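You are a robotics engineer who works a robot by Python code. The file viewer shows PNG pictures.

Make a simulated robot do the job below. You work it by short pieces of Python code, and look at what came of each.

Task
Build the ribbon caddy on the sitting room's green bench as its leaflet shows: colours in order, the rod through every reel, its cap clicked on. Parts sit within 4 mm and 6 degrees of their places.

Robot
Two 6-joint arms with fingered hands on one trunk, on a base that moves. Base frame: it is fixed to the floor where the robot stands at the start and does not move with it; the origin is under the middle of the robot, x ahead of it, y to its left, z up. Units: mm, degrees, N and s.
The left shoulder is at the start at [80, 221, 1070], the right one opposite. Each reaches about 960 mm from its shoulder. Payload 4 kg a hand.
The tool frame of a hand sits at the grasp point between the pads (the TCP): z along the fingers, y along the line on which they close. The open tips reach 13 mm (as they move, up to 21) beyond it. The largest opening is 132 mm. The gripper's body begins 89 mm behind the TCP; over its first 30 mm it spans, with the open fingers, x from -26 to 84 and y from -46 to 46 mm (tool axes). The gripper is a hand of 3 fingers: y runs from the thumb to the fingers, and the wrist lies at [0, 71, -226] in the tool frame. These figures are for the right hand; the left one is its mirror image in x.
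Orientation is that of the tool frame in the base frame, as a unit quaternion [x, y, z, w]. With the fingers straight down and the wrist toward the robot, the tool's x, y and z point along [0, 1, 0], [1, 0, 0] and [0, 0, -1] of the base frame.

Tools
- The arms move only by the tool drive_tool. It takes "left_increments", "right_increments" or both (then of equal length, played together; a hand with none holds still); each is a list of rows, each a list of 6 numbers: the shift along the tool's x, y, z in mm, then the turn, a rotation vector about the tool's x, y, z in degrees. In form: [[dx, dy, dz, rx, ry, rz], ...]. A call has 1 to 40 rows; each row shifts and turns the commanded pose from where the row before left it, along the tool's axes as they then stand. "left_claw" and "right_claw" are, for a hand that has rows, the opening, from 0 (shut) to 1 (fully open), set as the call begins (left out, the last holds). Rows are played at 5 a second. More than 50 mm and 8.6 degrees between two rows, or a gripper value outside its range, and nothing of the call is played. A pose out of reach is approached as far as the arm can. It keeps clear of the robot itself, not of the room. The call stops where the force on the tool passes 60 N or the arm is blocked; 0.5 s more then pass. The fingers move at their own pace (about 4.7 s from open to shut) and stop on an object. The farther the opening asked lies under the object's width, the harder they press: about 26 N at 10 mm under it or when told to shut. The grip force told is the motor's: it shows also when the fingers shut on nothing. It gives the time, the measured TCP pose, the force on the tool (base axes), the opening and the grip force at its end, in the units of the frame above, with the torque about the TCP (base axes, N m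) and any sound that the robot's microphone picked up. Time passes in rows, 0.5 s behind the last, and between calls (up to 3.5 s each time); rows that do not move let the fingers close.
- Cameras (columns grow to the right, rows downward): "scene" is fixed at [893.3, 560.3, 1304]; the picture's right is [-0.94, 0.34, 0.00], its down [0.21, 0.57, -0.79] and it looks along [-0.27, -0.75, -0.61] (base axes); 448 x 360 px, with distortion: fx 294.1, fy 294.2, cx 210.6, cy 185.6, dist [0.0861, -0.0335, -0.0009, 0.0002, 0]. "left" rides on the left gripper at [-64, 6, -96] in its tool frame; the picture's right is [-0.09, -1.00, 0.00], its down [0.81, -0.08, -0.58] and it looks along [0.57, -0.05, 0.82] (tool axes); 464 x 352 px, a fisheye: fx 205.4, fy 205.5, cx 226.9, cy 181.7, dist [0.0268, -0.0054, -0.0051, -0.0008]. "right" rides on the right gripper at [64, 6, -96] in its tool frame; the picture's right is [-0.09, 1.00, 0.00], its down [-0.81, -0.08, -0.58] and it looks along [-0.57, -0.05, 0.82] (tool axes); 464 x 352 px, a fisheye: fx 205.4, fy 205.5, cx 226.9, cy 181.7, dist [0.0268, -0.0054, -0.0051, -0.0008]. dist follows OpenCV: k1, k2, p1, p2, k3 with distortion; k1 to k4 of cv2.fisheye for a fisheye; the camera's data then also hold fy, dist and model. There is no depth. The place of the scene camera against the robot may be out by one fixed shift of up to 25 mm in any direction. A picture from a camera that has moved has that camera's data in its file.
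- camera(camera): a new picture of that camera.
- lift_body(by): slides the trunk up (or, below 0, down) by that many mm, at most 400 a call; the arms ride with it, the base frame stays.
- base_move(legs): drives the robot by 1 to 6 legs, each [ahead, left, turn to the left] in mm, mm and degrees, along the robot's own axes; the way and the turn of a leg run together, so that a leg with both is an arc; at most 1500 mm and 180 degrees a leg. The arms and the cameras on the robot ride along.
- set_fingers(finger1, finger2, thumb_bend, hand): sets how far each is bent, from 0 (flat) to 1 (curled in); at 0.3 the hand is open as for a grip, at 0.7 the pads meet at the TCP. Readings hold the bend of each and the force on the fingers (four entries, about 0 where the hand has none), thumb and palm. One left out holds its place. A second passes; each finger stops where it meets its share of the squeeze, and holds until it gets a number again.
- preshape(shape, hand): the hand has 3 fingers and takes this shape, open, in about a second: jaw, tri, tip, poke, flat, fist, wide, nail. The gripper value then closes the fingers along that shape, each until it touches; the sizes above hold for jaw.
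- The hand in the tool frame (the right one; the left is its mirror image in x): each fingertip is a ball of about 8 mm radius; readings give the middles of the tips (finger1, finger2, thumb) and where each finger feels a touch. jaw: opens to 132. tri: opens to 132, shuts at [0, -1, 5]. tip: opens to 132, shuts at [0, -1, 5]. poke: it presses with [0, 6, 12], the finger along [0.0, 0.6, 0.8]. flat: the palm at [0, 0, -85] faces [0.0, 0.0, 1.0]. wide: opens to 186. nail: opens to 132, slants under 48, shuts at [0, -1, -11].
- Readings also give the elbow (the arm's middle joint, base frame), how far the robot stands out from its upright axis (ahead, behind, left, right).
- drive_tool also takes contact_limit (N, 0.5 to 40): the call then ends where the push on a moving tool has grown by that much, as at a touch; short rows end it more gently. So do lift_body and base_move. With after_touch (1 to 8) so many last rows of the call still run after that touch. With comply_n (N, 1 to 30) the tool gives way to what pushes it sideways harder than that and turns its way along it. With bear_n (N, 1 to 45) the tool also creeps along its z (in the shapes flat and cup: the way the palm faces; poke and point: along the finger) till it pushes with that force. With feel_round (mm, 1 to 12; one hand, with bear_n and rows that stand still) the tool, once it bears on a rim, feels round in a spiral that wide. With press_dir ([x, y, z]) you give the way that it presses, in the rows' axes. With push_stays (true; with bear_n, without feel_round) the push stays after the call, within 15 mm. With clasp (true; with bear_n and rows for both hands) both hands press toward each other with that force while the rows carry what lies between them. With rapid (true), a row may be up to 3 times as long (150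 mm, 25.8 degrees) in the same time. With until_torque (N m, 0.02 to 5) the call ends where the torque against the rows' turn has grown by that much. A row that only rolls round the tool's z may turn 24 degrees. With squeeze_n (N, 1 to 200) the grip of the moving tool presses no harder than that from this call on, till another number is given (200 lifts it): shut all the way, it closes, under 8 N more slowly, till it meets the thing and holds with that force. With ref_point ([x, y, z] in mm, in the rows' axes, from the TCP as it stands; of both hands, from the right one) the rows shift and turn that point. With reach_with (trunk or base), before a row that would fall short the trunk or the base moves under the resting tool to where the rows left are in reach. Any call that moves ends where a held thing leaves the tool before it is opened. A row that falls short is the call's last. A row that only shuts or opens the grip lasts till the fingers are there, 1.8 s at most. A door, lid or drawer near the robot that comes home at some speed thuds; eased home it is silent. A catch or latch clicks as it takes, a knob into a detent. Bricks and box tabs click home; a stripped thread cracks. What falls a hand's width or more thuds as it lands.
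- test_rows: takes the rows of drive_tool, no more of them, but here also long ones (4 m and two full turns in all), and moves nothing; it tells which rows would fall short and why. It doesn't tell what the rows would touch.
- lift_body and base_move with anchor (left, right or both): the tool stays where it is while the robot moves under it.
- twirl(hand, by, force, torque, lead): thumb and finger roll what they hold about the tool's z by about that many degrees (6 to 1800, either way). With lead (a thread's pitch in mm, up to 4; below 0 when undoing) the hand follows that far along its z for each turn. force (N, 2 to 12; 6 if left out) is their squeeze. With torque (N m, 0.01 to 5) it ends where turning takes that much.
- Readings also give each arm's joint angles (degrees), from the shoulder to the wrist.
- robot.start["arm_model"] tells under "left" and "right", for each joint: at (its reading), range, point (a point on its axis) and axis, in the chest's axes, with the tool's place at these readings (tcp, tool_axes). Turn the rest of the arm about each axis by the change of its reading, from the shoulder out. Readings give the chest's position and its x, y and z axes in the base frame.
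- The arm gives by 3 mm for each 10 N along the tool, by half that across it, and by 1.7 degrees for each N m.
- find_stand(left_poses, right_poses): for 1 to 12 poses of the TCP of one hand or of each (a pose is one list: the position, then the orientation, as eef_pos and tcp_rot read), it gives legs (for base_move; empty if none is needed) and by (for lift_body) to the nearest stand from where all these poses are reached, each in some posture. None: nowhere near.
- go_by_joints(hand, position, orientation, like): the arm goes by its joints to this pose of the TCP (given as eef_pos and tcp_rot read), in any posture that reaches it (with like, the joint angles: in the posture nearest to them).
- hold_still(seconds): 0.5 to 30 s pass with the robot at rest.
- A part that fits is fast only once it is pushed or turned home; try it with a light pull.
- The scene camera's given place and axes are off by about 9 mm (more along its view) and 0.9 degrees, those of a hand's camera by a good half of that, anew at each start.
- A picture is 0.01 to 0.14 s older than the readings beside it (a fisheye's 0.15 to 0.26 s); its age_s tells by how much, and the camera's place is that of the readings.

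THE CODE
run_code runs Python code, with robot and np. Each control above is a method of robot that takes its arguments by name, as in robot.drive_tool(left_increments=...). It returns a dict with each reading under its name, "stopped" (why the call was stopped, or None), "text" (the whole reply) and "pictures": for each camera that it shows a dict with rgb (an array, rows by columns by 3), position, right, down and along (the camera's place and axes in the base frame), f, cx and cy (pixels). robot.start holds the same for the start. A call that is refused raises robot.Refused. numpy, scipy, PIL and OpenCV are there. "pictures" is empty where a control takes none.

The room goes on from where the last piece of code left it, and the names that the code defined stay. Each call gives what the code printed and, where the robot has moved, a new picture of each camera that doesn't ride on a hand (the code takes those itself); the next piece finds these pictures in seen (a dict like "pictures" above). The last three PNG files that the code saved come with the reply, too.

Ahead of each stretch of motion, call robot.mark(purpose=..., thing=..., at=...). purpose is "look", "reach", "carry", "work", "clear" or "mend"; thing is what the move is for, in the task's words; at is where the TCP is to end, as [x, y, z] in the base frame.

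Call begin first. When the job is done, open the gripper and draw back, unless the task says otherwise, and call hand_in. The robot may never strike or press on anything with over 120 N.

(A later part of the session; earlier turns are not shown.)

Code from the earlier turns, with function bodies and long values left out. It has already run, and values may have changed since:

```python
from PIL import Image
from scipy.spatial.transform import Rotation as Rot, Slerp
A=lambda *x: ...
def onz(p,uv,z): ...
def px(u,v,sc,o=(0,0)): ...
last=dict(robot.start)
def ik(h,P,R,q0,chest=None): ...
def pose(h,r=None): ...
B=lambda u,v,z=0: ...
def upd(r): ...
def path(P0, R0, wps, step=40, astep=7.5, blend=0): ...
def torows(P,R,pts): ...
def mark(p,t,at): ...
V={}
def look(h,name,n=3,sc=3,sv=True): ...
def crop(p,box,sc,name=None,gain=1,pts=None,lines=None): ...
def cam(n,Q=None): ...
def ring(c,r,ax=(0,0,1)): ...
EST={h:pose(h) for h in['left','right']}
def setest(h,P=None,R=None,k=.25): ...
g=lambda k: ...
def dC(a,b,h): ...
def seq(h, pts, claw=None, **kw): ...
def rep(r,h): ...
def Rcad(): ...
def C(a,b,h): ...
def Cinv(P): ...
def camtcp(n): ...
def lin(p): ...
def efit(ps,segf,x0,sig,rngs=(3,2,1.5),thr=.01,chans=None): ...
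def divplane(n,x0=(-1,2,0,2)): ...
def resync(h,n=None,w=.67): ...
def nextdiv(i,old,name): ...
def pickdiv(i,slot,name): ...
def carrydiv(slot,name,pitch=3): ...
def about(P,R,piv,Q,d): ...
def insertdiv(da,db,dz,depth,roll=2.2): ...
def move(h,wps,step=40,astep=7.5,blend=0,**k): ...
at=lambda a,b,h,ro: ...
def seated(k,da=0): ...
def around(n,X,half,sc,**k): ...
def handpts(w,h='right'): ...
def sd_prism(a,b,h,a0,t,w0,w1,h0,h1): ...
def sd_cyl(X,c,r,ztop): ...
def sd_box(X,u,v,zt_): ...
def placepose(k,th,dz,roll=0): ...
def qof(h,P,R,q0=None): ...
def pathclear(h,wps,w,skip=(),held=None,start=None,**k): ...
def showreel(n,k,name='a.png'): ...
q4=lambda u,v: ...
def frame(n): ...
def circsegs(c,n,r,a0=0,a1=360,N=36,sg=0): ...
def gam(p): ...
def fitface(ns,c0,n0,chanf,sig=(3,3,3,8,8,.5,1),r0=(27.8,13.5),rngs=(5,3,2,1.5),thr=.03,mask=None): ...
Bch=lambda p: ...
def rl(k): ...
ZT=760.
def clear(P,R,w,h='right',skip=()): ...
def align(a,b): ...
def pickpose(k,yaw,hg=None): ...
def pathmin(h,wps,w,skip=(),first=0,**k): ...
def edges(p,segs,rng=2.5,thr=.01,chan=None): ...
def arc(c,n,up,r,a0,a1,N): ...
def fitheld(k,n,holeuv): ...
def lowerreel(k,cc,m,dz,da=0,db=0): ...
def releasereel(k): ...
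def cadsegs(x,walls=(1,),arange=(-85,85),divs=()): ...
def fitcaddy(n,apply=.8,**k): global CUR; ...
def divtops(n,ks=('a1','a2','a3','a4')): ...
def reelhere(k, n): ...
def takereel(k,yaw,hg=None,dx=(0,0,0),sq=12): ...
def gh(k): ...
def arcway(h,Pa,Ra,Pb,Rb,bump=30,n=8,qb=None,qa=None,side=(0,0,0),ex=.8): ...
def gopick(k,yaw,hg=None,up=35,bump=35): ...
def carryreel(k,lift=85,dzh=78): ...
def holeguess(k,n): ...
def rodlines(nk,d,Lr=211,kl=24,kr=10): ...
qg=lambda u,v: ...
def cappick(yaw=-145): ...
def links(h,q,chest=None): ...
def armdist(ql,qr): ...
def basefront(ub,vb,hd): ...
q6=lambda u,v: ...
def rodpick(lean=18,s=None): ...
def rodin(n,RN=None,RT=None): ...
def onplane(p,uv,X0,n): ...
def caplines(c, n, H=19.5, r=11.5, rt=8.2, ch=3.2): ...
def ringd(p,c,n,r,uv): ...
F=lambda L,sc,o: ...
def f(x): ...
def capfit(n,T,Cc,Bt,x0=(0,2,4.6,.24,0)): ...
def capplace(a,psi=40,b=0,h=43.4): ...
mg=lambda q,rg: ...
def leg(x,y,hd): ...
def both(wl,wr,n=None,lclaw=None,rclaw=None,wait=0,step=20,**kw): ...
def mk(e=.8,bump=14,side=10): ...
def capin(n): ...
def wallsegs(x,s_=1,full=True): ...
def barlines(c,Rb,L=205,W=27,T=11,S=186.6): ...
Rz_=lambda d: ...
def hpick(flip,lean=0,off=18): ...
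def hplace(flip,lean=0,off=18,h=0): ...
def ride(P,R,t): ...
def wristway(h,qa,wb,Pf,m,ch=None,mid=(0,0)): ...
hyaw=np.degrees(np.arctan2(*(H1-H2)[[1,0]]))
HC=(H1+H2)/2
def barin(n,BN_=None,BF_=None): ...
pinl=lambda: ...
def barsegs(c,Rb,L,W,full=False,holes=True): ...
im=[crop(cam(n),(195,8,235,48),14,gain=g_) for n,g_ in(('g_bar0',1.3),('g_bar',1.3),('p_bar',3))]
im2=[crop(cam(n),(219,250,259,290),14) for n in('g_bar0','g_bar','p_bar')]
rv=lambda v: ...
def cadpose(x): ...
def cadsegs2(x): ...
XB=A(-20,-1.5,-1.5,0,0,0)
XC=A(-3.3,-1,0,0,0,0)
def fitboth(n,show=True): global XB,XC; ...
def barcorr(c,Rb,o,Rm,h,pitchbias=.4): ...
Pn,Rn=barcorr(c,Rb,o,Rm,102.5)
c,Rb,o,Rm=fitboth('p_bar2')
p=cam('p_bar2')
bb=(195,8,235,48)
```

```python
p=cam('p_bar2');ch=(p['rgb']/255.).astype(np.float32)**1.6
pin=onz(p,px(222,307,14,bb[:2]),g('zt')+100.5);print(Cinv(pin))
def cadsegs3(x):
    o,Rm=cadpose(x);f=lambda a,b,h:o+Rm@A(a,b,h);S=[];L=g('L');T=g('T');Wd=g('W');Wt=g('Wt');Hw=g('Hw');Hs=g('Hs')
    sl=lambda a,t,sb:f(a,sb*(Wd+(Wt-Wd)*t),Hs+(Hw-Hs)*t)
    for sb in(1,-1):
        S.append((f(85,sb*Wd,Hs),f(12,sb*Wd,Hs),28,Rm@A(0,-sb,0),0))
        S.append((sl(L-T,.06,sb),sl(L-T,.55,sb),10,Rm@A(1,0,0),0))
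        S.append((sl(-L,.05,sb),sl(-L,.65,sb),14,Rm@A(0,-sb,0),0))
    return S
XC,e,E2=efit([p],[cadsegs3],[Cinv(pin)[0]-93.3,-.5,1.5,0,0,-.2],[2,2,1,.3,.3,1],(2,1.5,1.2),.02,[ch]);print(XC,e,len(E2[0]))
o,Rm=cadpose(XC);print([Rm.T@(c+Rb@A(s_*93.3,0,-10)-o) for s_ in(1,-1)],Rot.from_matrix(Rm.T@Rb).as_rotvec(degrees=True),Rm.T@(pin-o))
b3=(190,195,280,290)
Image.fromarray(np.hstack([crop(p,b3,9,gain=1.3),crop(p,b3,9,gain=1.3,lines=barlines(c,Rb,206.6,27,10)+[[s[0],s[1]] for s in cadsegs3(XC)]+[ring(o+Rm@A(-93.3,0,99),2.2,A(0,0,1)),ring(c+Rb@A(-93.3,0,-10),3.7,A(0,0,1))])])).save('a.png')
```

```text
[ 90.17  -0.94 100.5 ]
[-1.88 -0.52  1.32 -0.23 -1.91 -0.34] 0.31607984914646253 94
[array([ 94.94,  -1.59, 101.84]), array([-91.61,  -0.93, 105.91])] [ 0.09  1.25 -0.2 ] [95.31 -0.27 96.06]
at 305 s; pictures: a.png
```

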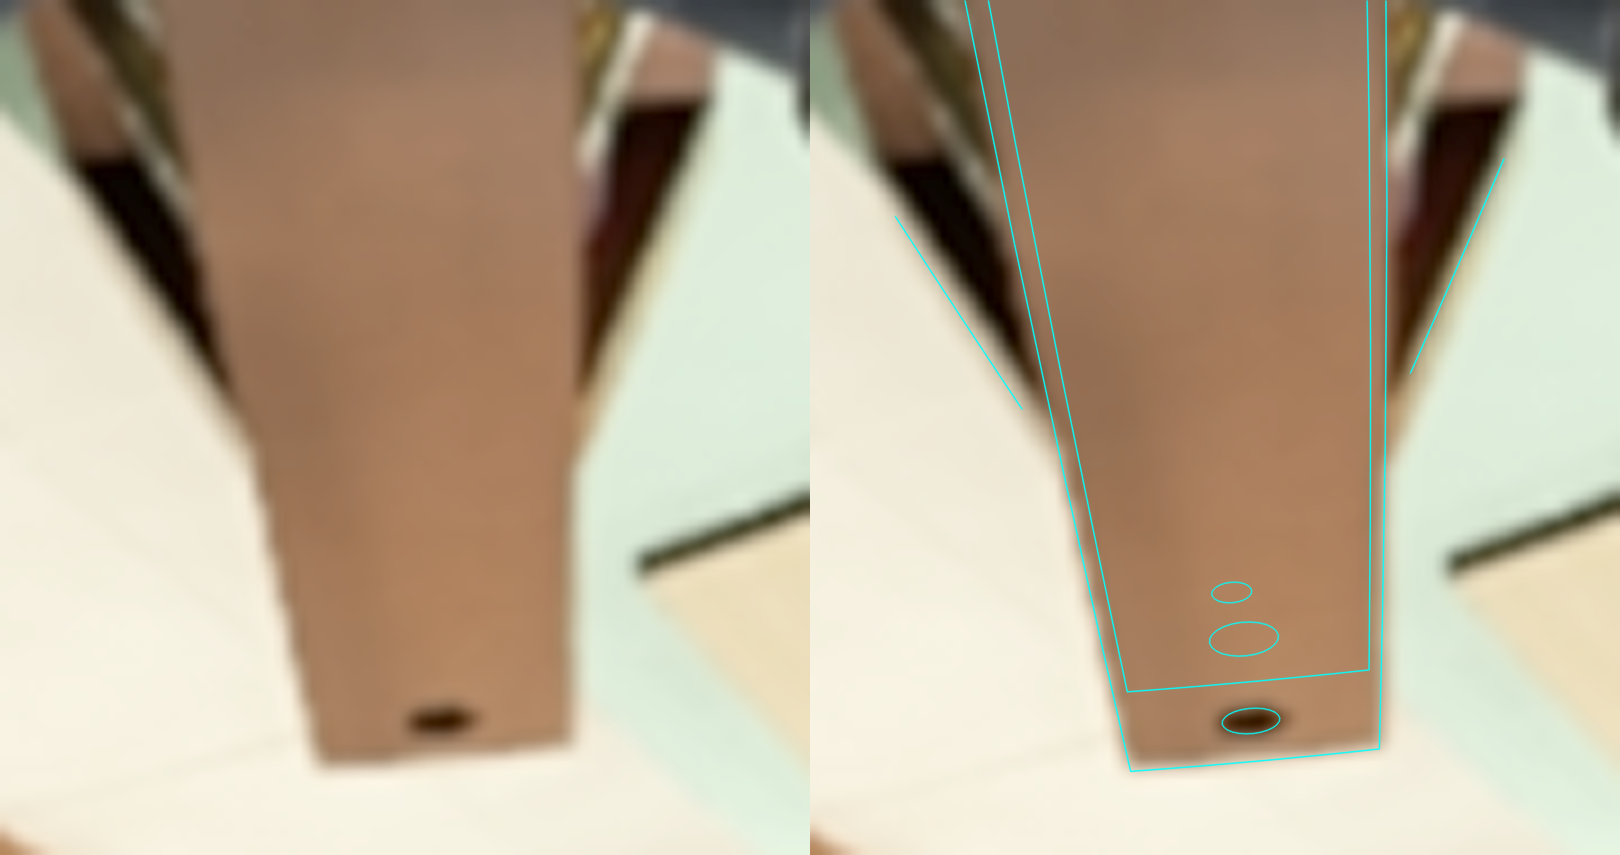

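```python
def cadsegs2(x):
    o,Rm=cadpose(x);f=lambda a,b,h:o+Rm@A(a,b,h);S=[];L=g('L');T=g('T');Wd=g('W');Wt=g('Wt');Hw=g('Hw');Hs=g('Hs')
    sl=lambda a,t,sb:f(a,sb*(Wd+(Wt-Wd)*t),Hs+(Hw-Hs)*t)
    for sb in(1,-1):
        S.append((f(85,sb*Wd,Hs),f(12,sb*Wd,Hs),28,Rm@A(0,-sb,0),0))
        S.append((sl(L-T,.06,sb),sl(L-T,.55,sb),10,Rm@A(1,0,0),0))
        S.append((sl(-L+T,.05,sb),sl(-L+T,.65,sb),14,Rm@A(0,-sb,0),0))
        S.append((f(-L+T,sb*(Wd-2),Hs),f(-L+T,sb*(Wd-8),Hs),4,Rm@A(0,0,1),0))
    return S
XC,e,E2=efit([p],[cadsegs2],[Cinv(pin)[0]-93.3,-.5,1.5,0,0,-.2],[2,2,1,.3,.3,1],(2,1.5,1.2),.02,[ch]);print(XC,e,len(E2[0]))
o,Rm=cadpose(XC);print([Rm.T@(c+Rb@A(s_*93.3,0,-10)-o) for s_ in(1,-1)],Rot.from_matrix(Rm.T@Rb).as_rotvec(degrees=True),Rm.T@(pin-o))
q=cam('p_l2')
crop(q,(22,266,82,316),18,'a.png',gain=1.3,lines=barlines(c,Rb,206.6,27,10)[:2]+[ring(o+Rm@A(-93.3,0,h),3,A(0,0,1)) for h in(87,99)])
```

```text
[-3.23 -0.72  3.25  0.09 -0.37 -0.1 ] 0.20449378967363468 103
[array([ 93.51,  -1.19, 102.41]), array([-93.09,   0.24, 101.48])] [-0.23 -0.29 -0.44] [94.03  0.09 96.64]
at 305 s; pictures: a.png
```

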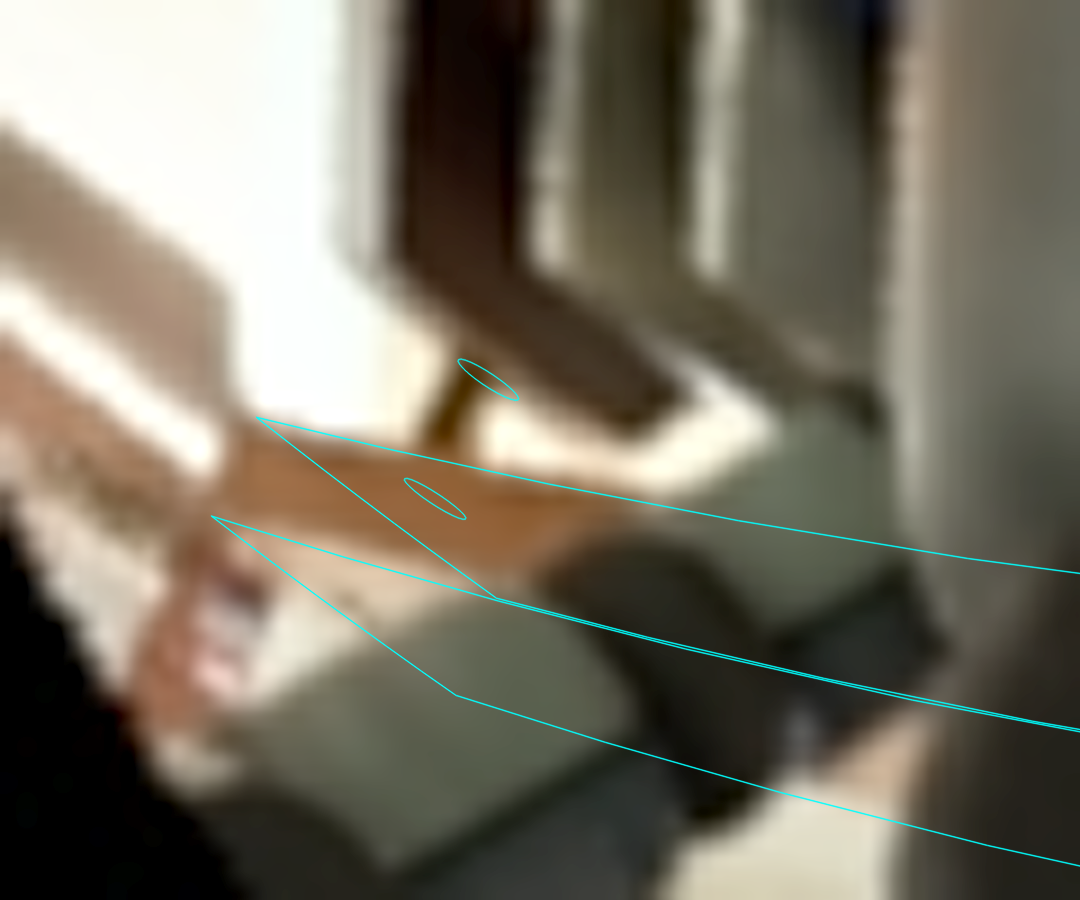

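```python
piv=c+Rb@A(0,0,-10)
P1,R1=about(*EST['right'],piv,Rz_(.37),dC(.1,.62,-.5))
r=seq('right',[(P1,R1),(P1+A(0,0,-.7),R1)]+[(P1+A(0,0,-z),R1) for z in np.arange(2,16.1,1.75)]+[(P1+A(0,0,-16),R1)]*2,contact_limit=4)
print(Cinv(P1),Cinv(pose('right')[0]))
look('right','p_bar3',n=12,sv=False)
c,Rb,o,Rm=fitboth('p_bar3')
p=cam('p_bar3');look('left','p_l3',n=8,sv=False)
Image.fromarray(np.hstack([crop(p,bb,14,gain=3),crop(p,(219,250,259,290),14),crop(cam('p_l3'),(26,270,66,310),14)])).save('a.png')
```

```text
right stop: - t 307.6 P [719.6   9.8 856.1] F [1.48, 1.16, 0.68] T [0.04, -0.01, 0.01] w 23.8 ff [13.3, 13.1, 0.1, 0.1, 26.5, 0.0] q [-38.5, 40.4, 0.0, 47.0, 34.2, -104.2, 68.5]
    {'right_touch': [[10.2, 13.1, 4.7], [-12.2, 12.8, 4.9], [0.5, -15.4, 3.3]]}
[ 17.28  -0.73 111.09] [16.52 -1.89 95.4 ]
bar [-19.65  -0.88  -3.19   2.84   2.12  -0.12] 0.32 76
cad [-2.55 -0.1   1.95  0.06 -0.2  -0.15] 0.21 105
holes (bottom) in caddy frame [array([93.8 , -0.29, 88.26]), array([-92.8 ,  -0.29,  86.38])] rot [ 0.54 -0.58  0.01]
at 308 s; pictures: scene, b.png, a.png
```

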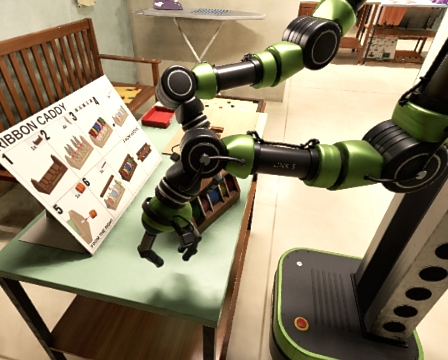

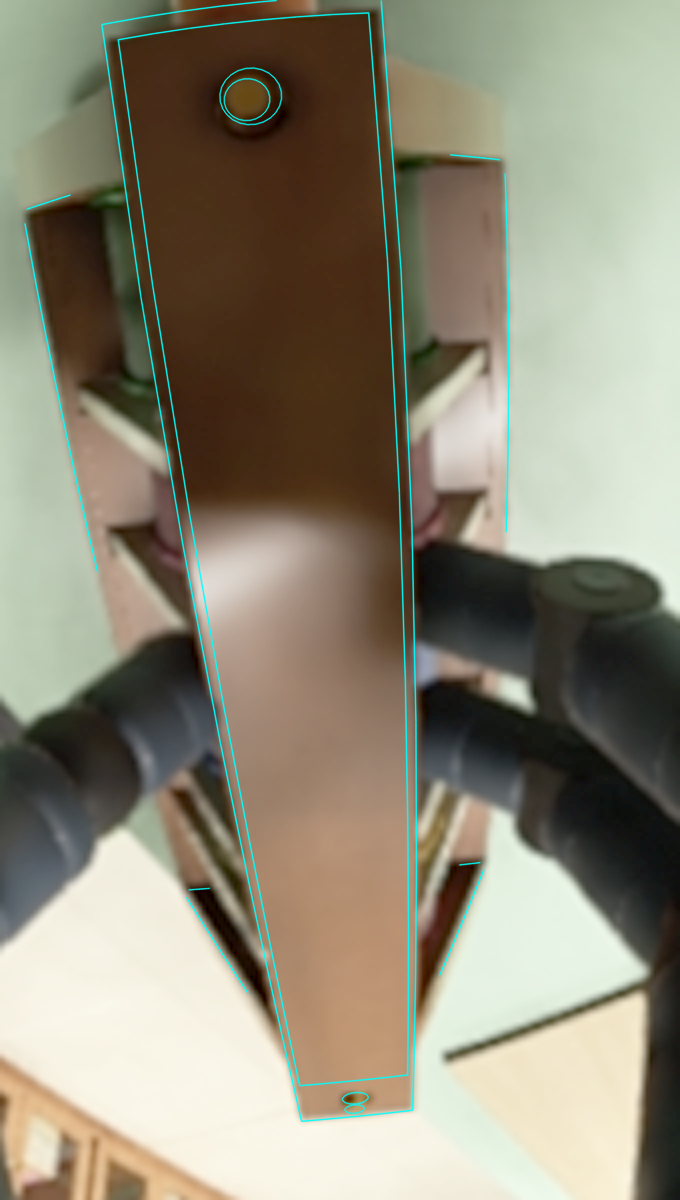

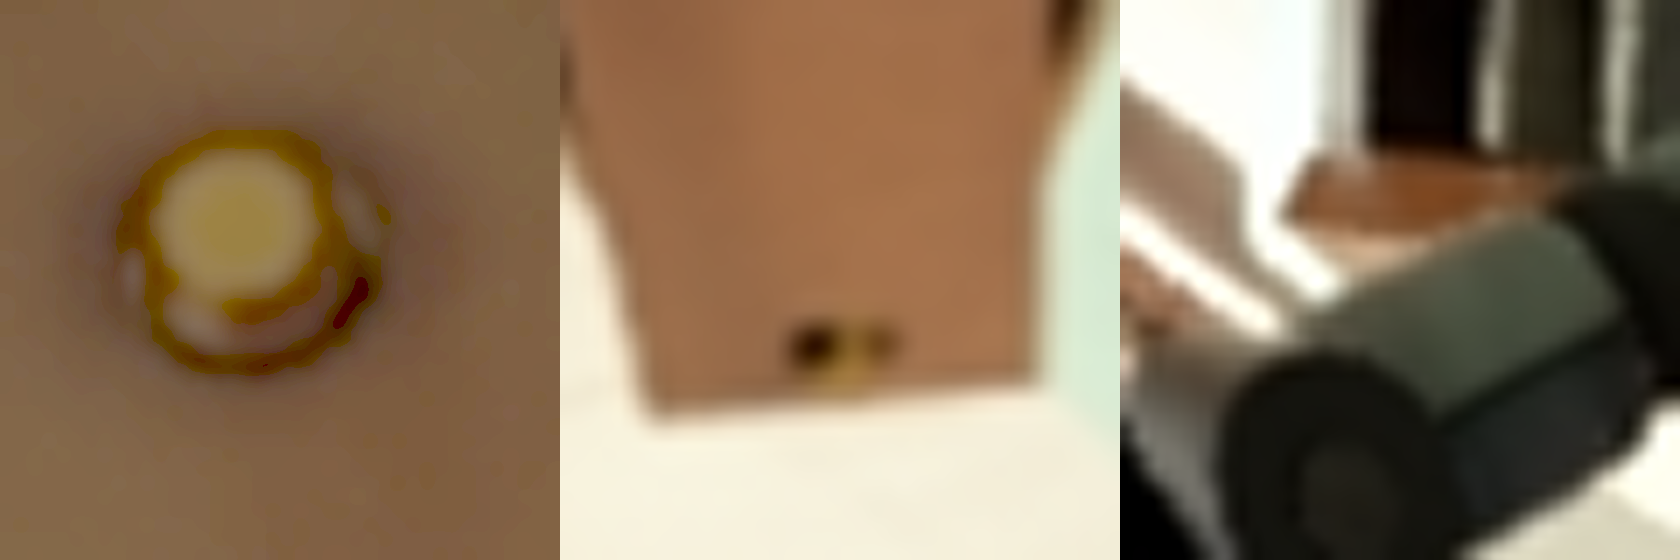

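```python
mark('work','handle',C(17,-1,93))
P,R=EST['right'];P0p=P.copy()
r=seq('right',[(P+dC(.4,0,-z),R) for z in np.arange(1,8.1,1.0)]+[(P+dC(.4,0,-8),R)]*2,contact_limit=20)
print(Cinv(P),Cinv(pose('right')[0]),r['stopped'],r.get('heard'))
look('right','p_bar4',n=12,sv=False)
p=cam('p_bar4');look('left','p_l4',n=8,sv=False)
Image.fromarray(np.vstack([np.hstack([crop(cam(a),bb,14,gain=3),crop(cam(a),(219,250,259,290),14),crop(cam(b),(26,270,66,310),14)]) for a,b in(('p_bar3','p_l3'),('p_bar4','p_l4'))])).save('a.png')
XB=A(-20.9,-.5,-2.6,2.3,2,-.15);c,Rb,o,Rm=fitboth('p_bar4')
```

```text
right stop: - t 309.8 P [721.1  10.6 855.2] F [-1.61, -1.69, 15.17] T [0.01, 0.05, 0.0] w 24.2 ff [14.6, 14.1, 0.1, 0.0, 27.7, 0.1] q [-38.5, 40.7, 0.0, 46.2, 34.1, -103.6, 68.1]
    {'right_touch': [[11.3, 13.2, 3.7], [-12.6, 12.9, 5.3], [0.4, -15.0, 3.4]]}
[17.09 -1.02 95.17] [18.22 -2.   94.5 ] None None
bar [-19.41  -0.3   -3.79   2.88   1.96  -0.34] 0.32 70
cad [-0.79 -1.07  1.92 -0.13 -0.27  0.01] 0.2 104
holes (bottom) in caddy frame [array([94.04, -0.19, 87.92]), array([-92.55,  -0.4 ,  86.46])] rot [ 0.74 -0.45  0.07]
at 310 s; pictures: scene, a.png, b.png
```

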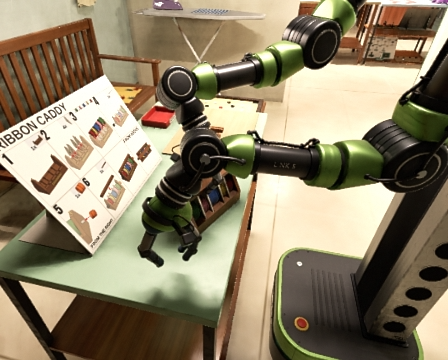

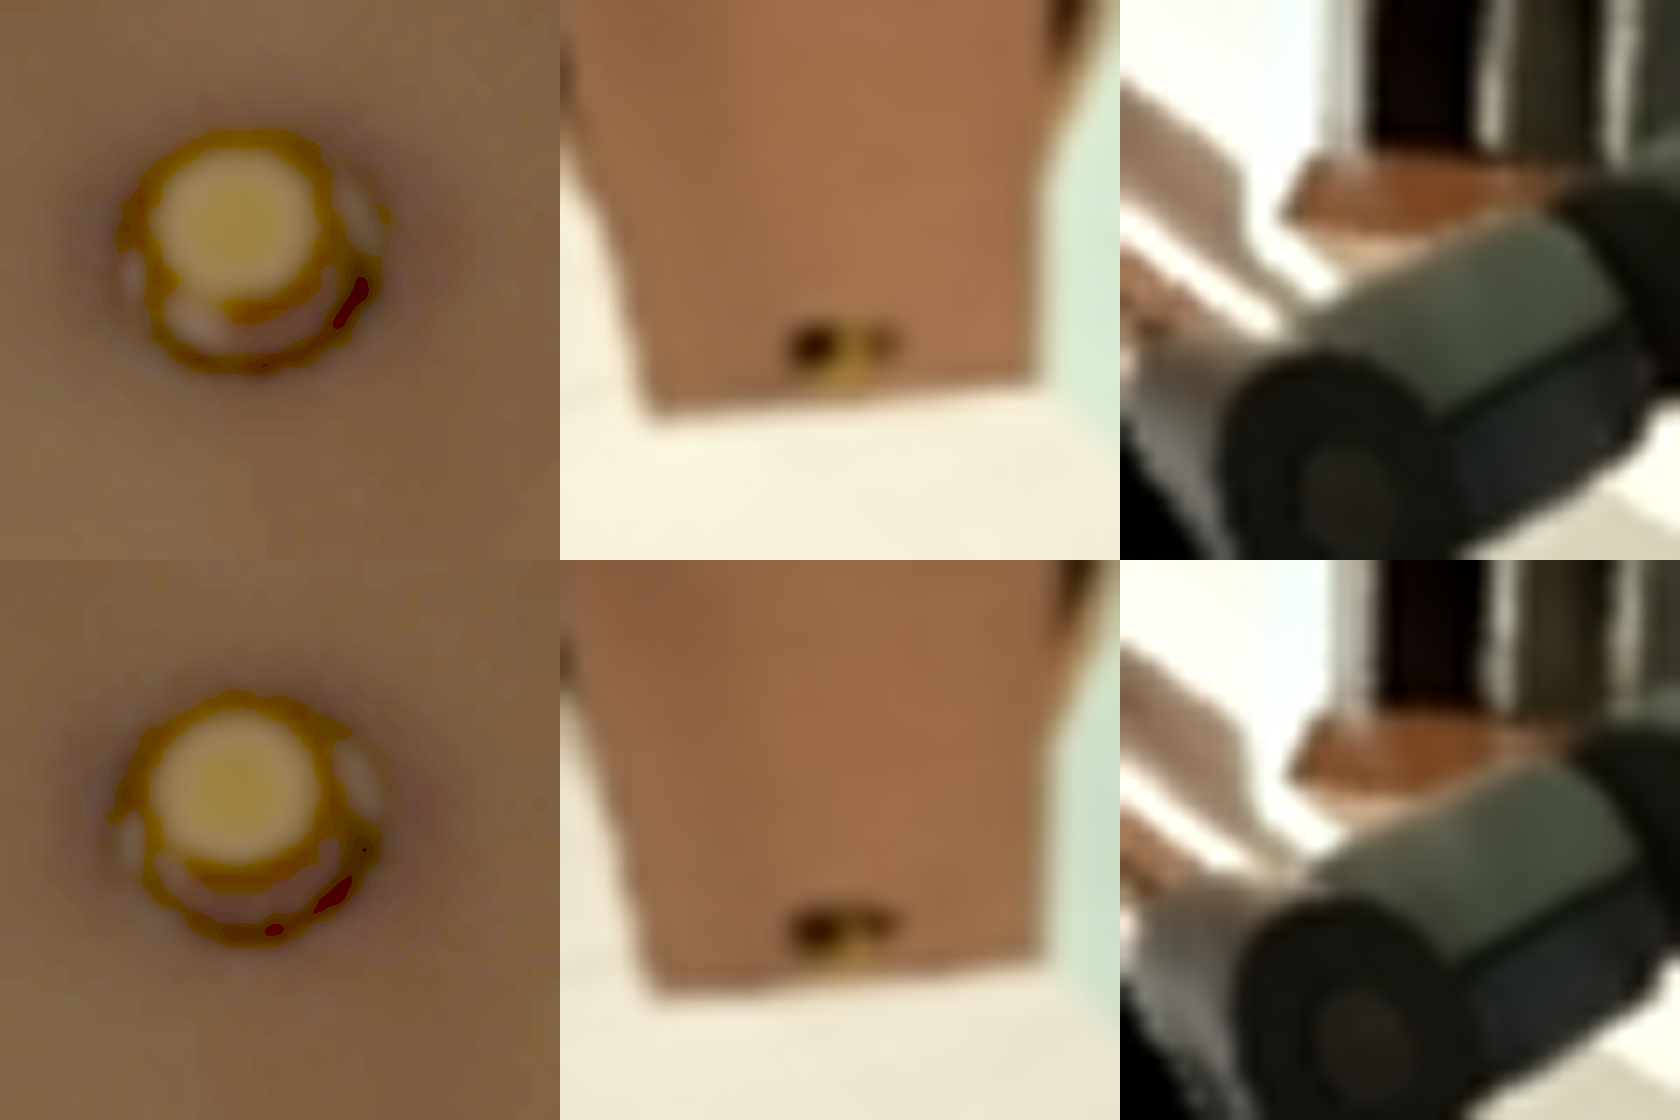

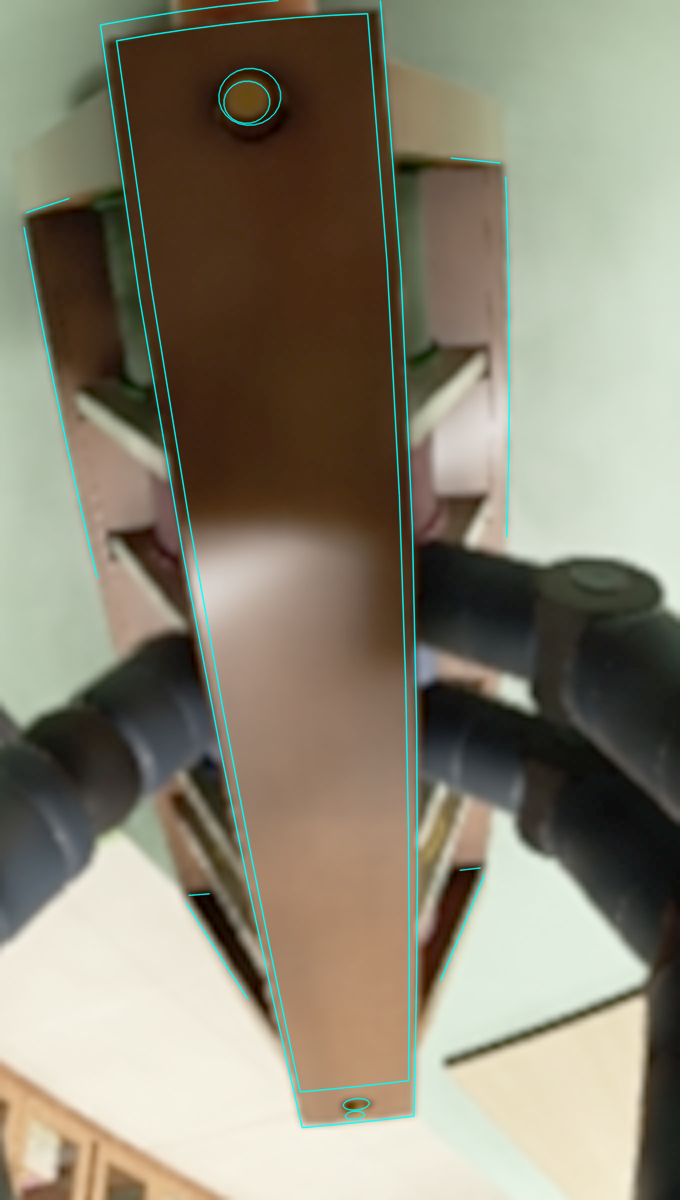

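```python
rows=[[0]*6]+[list(EST['right'][1].T@dC(-.08,0,-1.3))+[0,0,0]]*7+[[0]*6]*2
r=upd(robot.drive_tool(right_increments=rows,right_claw=7/132,squeeze_n=50,contact_limit=22));rep(r,'right');setest('right')
print(Cinv(pose('right')[0]),r['stopped'],r.get('heard'))
look('right','p_bar5',n=12,sv=False);look('left','p_l5',n=8,sv=False)
Image.fromarray(np.vstack([np.hstack([crop(cam(a),bb,14,gain=3),crop(cam(a),(219,250,259,290),14),crop(cam(b),(26,270,66,310),14)]) for a,b in(('p_bar4','p_l4'),('p_bar5','p_l5'))])).save('a.png')
crop(cam('p_bar5'),(384,40,464,220),7,'b.png')
```

```text
right stop: stopped in row 7 (right hand): the force on the tool changed by as much as was asked; the  t 312.8 P [719.4  10.5 855.7] F [0.3, 0.1, 3.6] T [-0.05, -0.01, -0.01] w 25.5 ff [13.5, 14.2, 0.0, 0.0, 28.3, 0.0] q [-38.6, 40.6, 0.0, 46.5, 34.1, -103.7, 68.2]
    {'right_touch': [[10.8, 13.3, 3.9], [-11.9, 13.2, 4.7], [-0.3, -15.4, 2.9]]}
[16.72 -1.19 95.  ] stopped in row 7 (right hand): the force on the tool changed by as much as was asked; the commanded pose now lies on the row's line, as far along as the tool got None
at 313 s; pictures: scene, a.png, b.png
```

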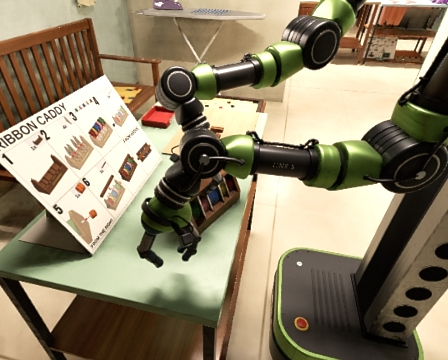

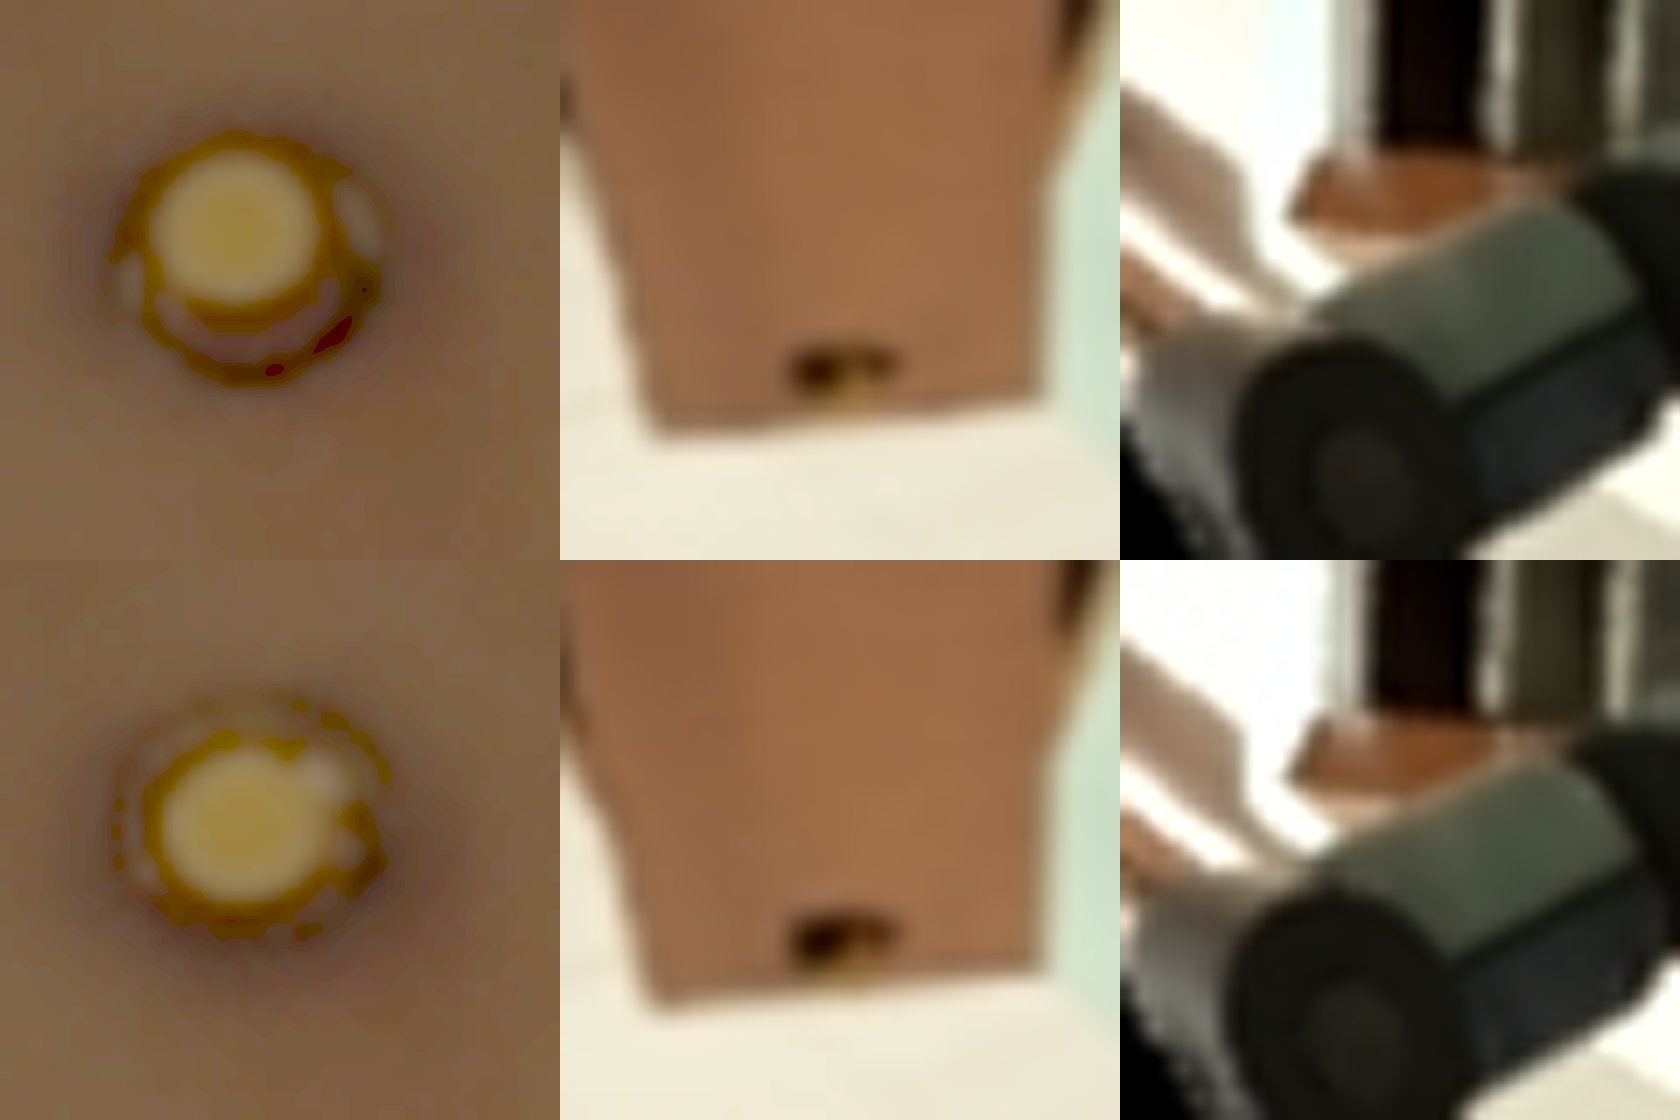

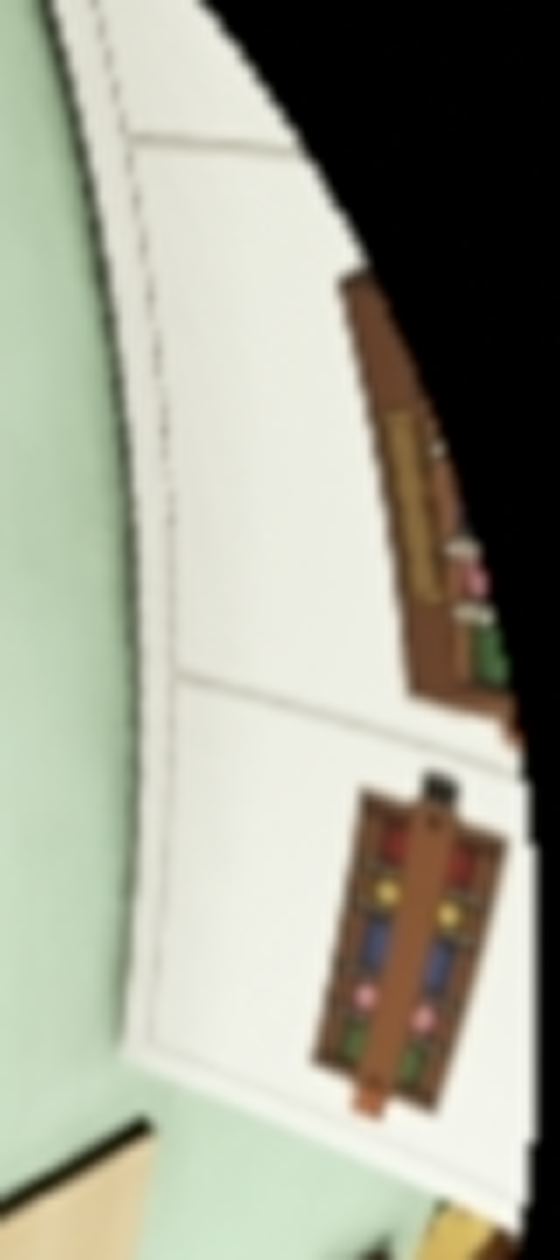

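```python
Pr,Rr=EST['right'];P1=Pr+A(0,0,24);qa=ik('right',P1,Rr,last['right_joint angles'])[0]
PE=C(-5,0,215)
ww=wristway('right',qa,(30,-108,74),lambda t:P1+(PE-P1)*t,5)
for p_,r_,q,e in ww: print(Cinv(p_).round(),q.round(),round(e),r_[:,2].round(2),clear(p_,r_,52,'right',('rod',))[:2])
pr=[(Pr,Rr)]+path(Pr,Rr,[(P1,Rr)]+[w[:2] for w in ww],14,6)
Pl,Rl=EST['left'];PLE=B(150,-90,ZT+95)
pl=[(Pl,Rl)]+path(Pl,Rl,[(PLE,Rl)],np.linalg.norm(PLE-Pl)/(len(pr)-1)*1.001)
ql=last['left_joint angles'];qr=last['right_joint angles']
for (a,b),(c_,d) in zip(pl,pr):
    ql,e=ik('left',a,b,ql);qr,_=ik('right',c_,d,qr);print(Cinv(a).round(),ql.round(),round(e),clear(a,b,34,'left',('rod',))[:2],round(armdist(ql,qr)))
print(len(pl),len(pr),robot.test_rows(left_increments=torows(Pl,Rl,pl),right_increments=torows(Pr,Rr,pr))['text'][:250])
```

```text
[ 12.  -1. 138.] [ -39.   31.    0.   70.   34. -108.   71.] 0 [ 0.17 -0.05 -0.98] [(34.9, 'a3', 48), (46.2, 'a4', 48)]
[  8.  -1. 157.] [ -39.   28.    0.   79.   33. -108.   72.] 0 [ 0.26 -0.06 -0.96] [(52.6, 'a3', 48), (62.5, 'a2', 48)]
[  4.  -0. 177.] [ -39.   25.    0.   87.   32. -108.   73.] 0 [ 0.33 -0.07 -0.94] [(70.7, 'a3', 48), (76.9, 'a2', 48)]
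[ -1.  -0. 196.] [ -39.   23.    0.   93.   31. -108.   73.] 0 [ 0.39 -0.08 -0.92] [(89.1, 'a3', 48), (92.8, 'a2', 48)]
[ -5.   0. 215.] [ -40.   21.    0.   98.   30. -108.   74.] 0 [ 0.44 -0.09 -0.89] [(107.6, 'a3', 48), (109.5, 'a2', 48)]
[201.  73.  63.] [  17.    3.    0.   97.  -17.  -64. -155.] 0 [(50.8, 'table', 48), (67.9, 'base', 30)] 171
[184.  90.  66.] [  16.   -1.    0.  102.  -16.  -65. -155.] 0 [(54.3, 'table', 48), (67.7, 'base', 30)] 165
[167. 107.  70.] [  16.   -5.    0.  107.  -17.  -65. -155.] 0 [(57.8, 'table', 48), (73.3, 'base', 24)] 164
[150. 124.  73.] [  16.   -8.    0.  111.  -17.  -66. -155.] 0 [(61.3, 'table', 48), (82.9, 'base', 24)] 169
[133. 142.  77.] [  16.  -12.    0.  115.  -17.  -66. -155.] 0 [(64.9, 'table', 48), (97.5, 'base', 24)] 173
[116. 159.  80.] [  15.  -15.    0.  118.  -17.  -67. -154.] 0 [(68.4, 'table', 48), (111.3, 'base', 48)] 180
[ 99. 176.  84.] [  15.  -19.    0.  122.  -17.  -66. -154.] 0 [(71.9, 'table', 48), (123.8, 'base', 48)] 187
[ 82. 193.  87.] [  15.  -23.    0.  125.  -18.  -66. -153.] 0 [(77.7, 'table', 48), (139.2, 'wall1', 48)] 197
[ 65. 210.  91.] [  14.  -27.    0.  128.  -18.  -65. -152.] 0 [(88.7, 'table', 48), (155.8, 'base', 61)] 207
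[ 47. 227.  94.] [  13.  -31.    0.  131.  -19.  -65. -151.] 0 [(103.4, 'table', 48), (173.1, 'base', 61)] 219
10 10 left hand would fall short: row 9, 10 (row 9: the arm would meet the robot's body; short by 9.0 mm and 0.0 degrees; the last pose is in reach with the trunk moved by -100.0 mm; with reach_with the robot looks for a place from which the rows are in re
at 313 s; pictures: scene
```

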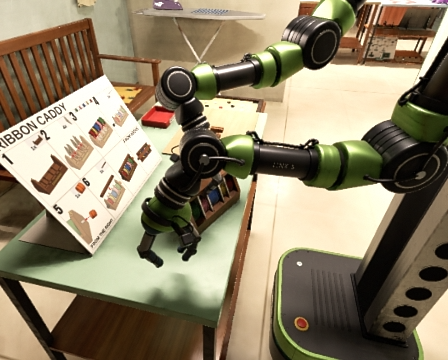

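```python
PLE=C(115,185,90)
pl=[(Pl,Rl)]+path(Pl,Rl,[(PLE,Rl)],np.linalg.norm(PLE-Pl)/(len(pr)-1)*1.001)
a=dict(left_increments=torows(Pl,Rl,pl),right_increments=torows(Pr,Rr,pr))
t=robot.test_rows(**a)['text'];print(t[:100])
if 'every row is in reach' in t:
    mark('clear','handle',PE)
    r=upd(robot.drive_tool(**a,right_claw=54/132));setest('left');setest('right');rep(r,'left');rep(r,'right')
    look('scene','z_s',n=8,sv=False);look('left','z_l',n=8,sv=False);look('right','z_r',n=8,sv=False)
    around('z_s',C(0,0,50),60,9,name='a.png',gain=1.3)
    crop(cam('z_l'),(0,0,464,352),3,'b.png',gain=1.3)
    crop(cam('z_r'),(0,0,464,352),3,'c.png',gain=1.3)
```

```text
every row is in reach
left fingertips at the last pose, as now bent (base frame): [[679.0, 231.0, 84
left stop: - t 316.4 P [707.1 225.4 851.2] F [0.0, -0.3, -0.9] T [0.01, 0.01, -0.01] w 33.7 ff [0.0, 0.1, 0.1, 0.0, 0.0, 0.0] q [20.4, -18.8, 0.0, 122.7, -13.5, -66.1, -159.6]
right stop: - t 316.4 P [700.6   0.5 974.3] F [0.1, -0.4, -0.6] T [0.03, 0.02, -0.04] w 53.9 ff [0.0, 0.1, 0.1, 0.0, 0.0, 0.0] q [-39.9, 21.2, 0.0, 98.0, 29.8, -107.9, 74.2]
at 316 s; pictures: scene, a.png, b.png, c.png
```

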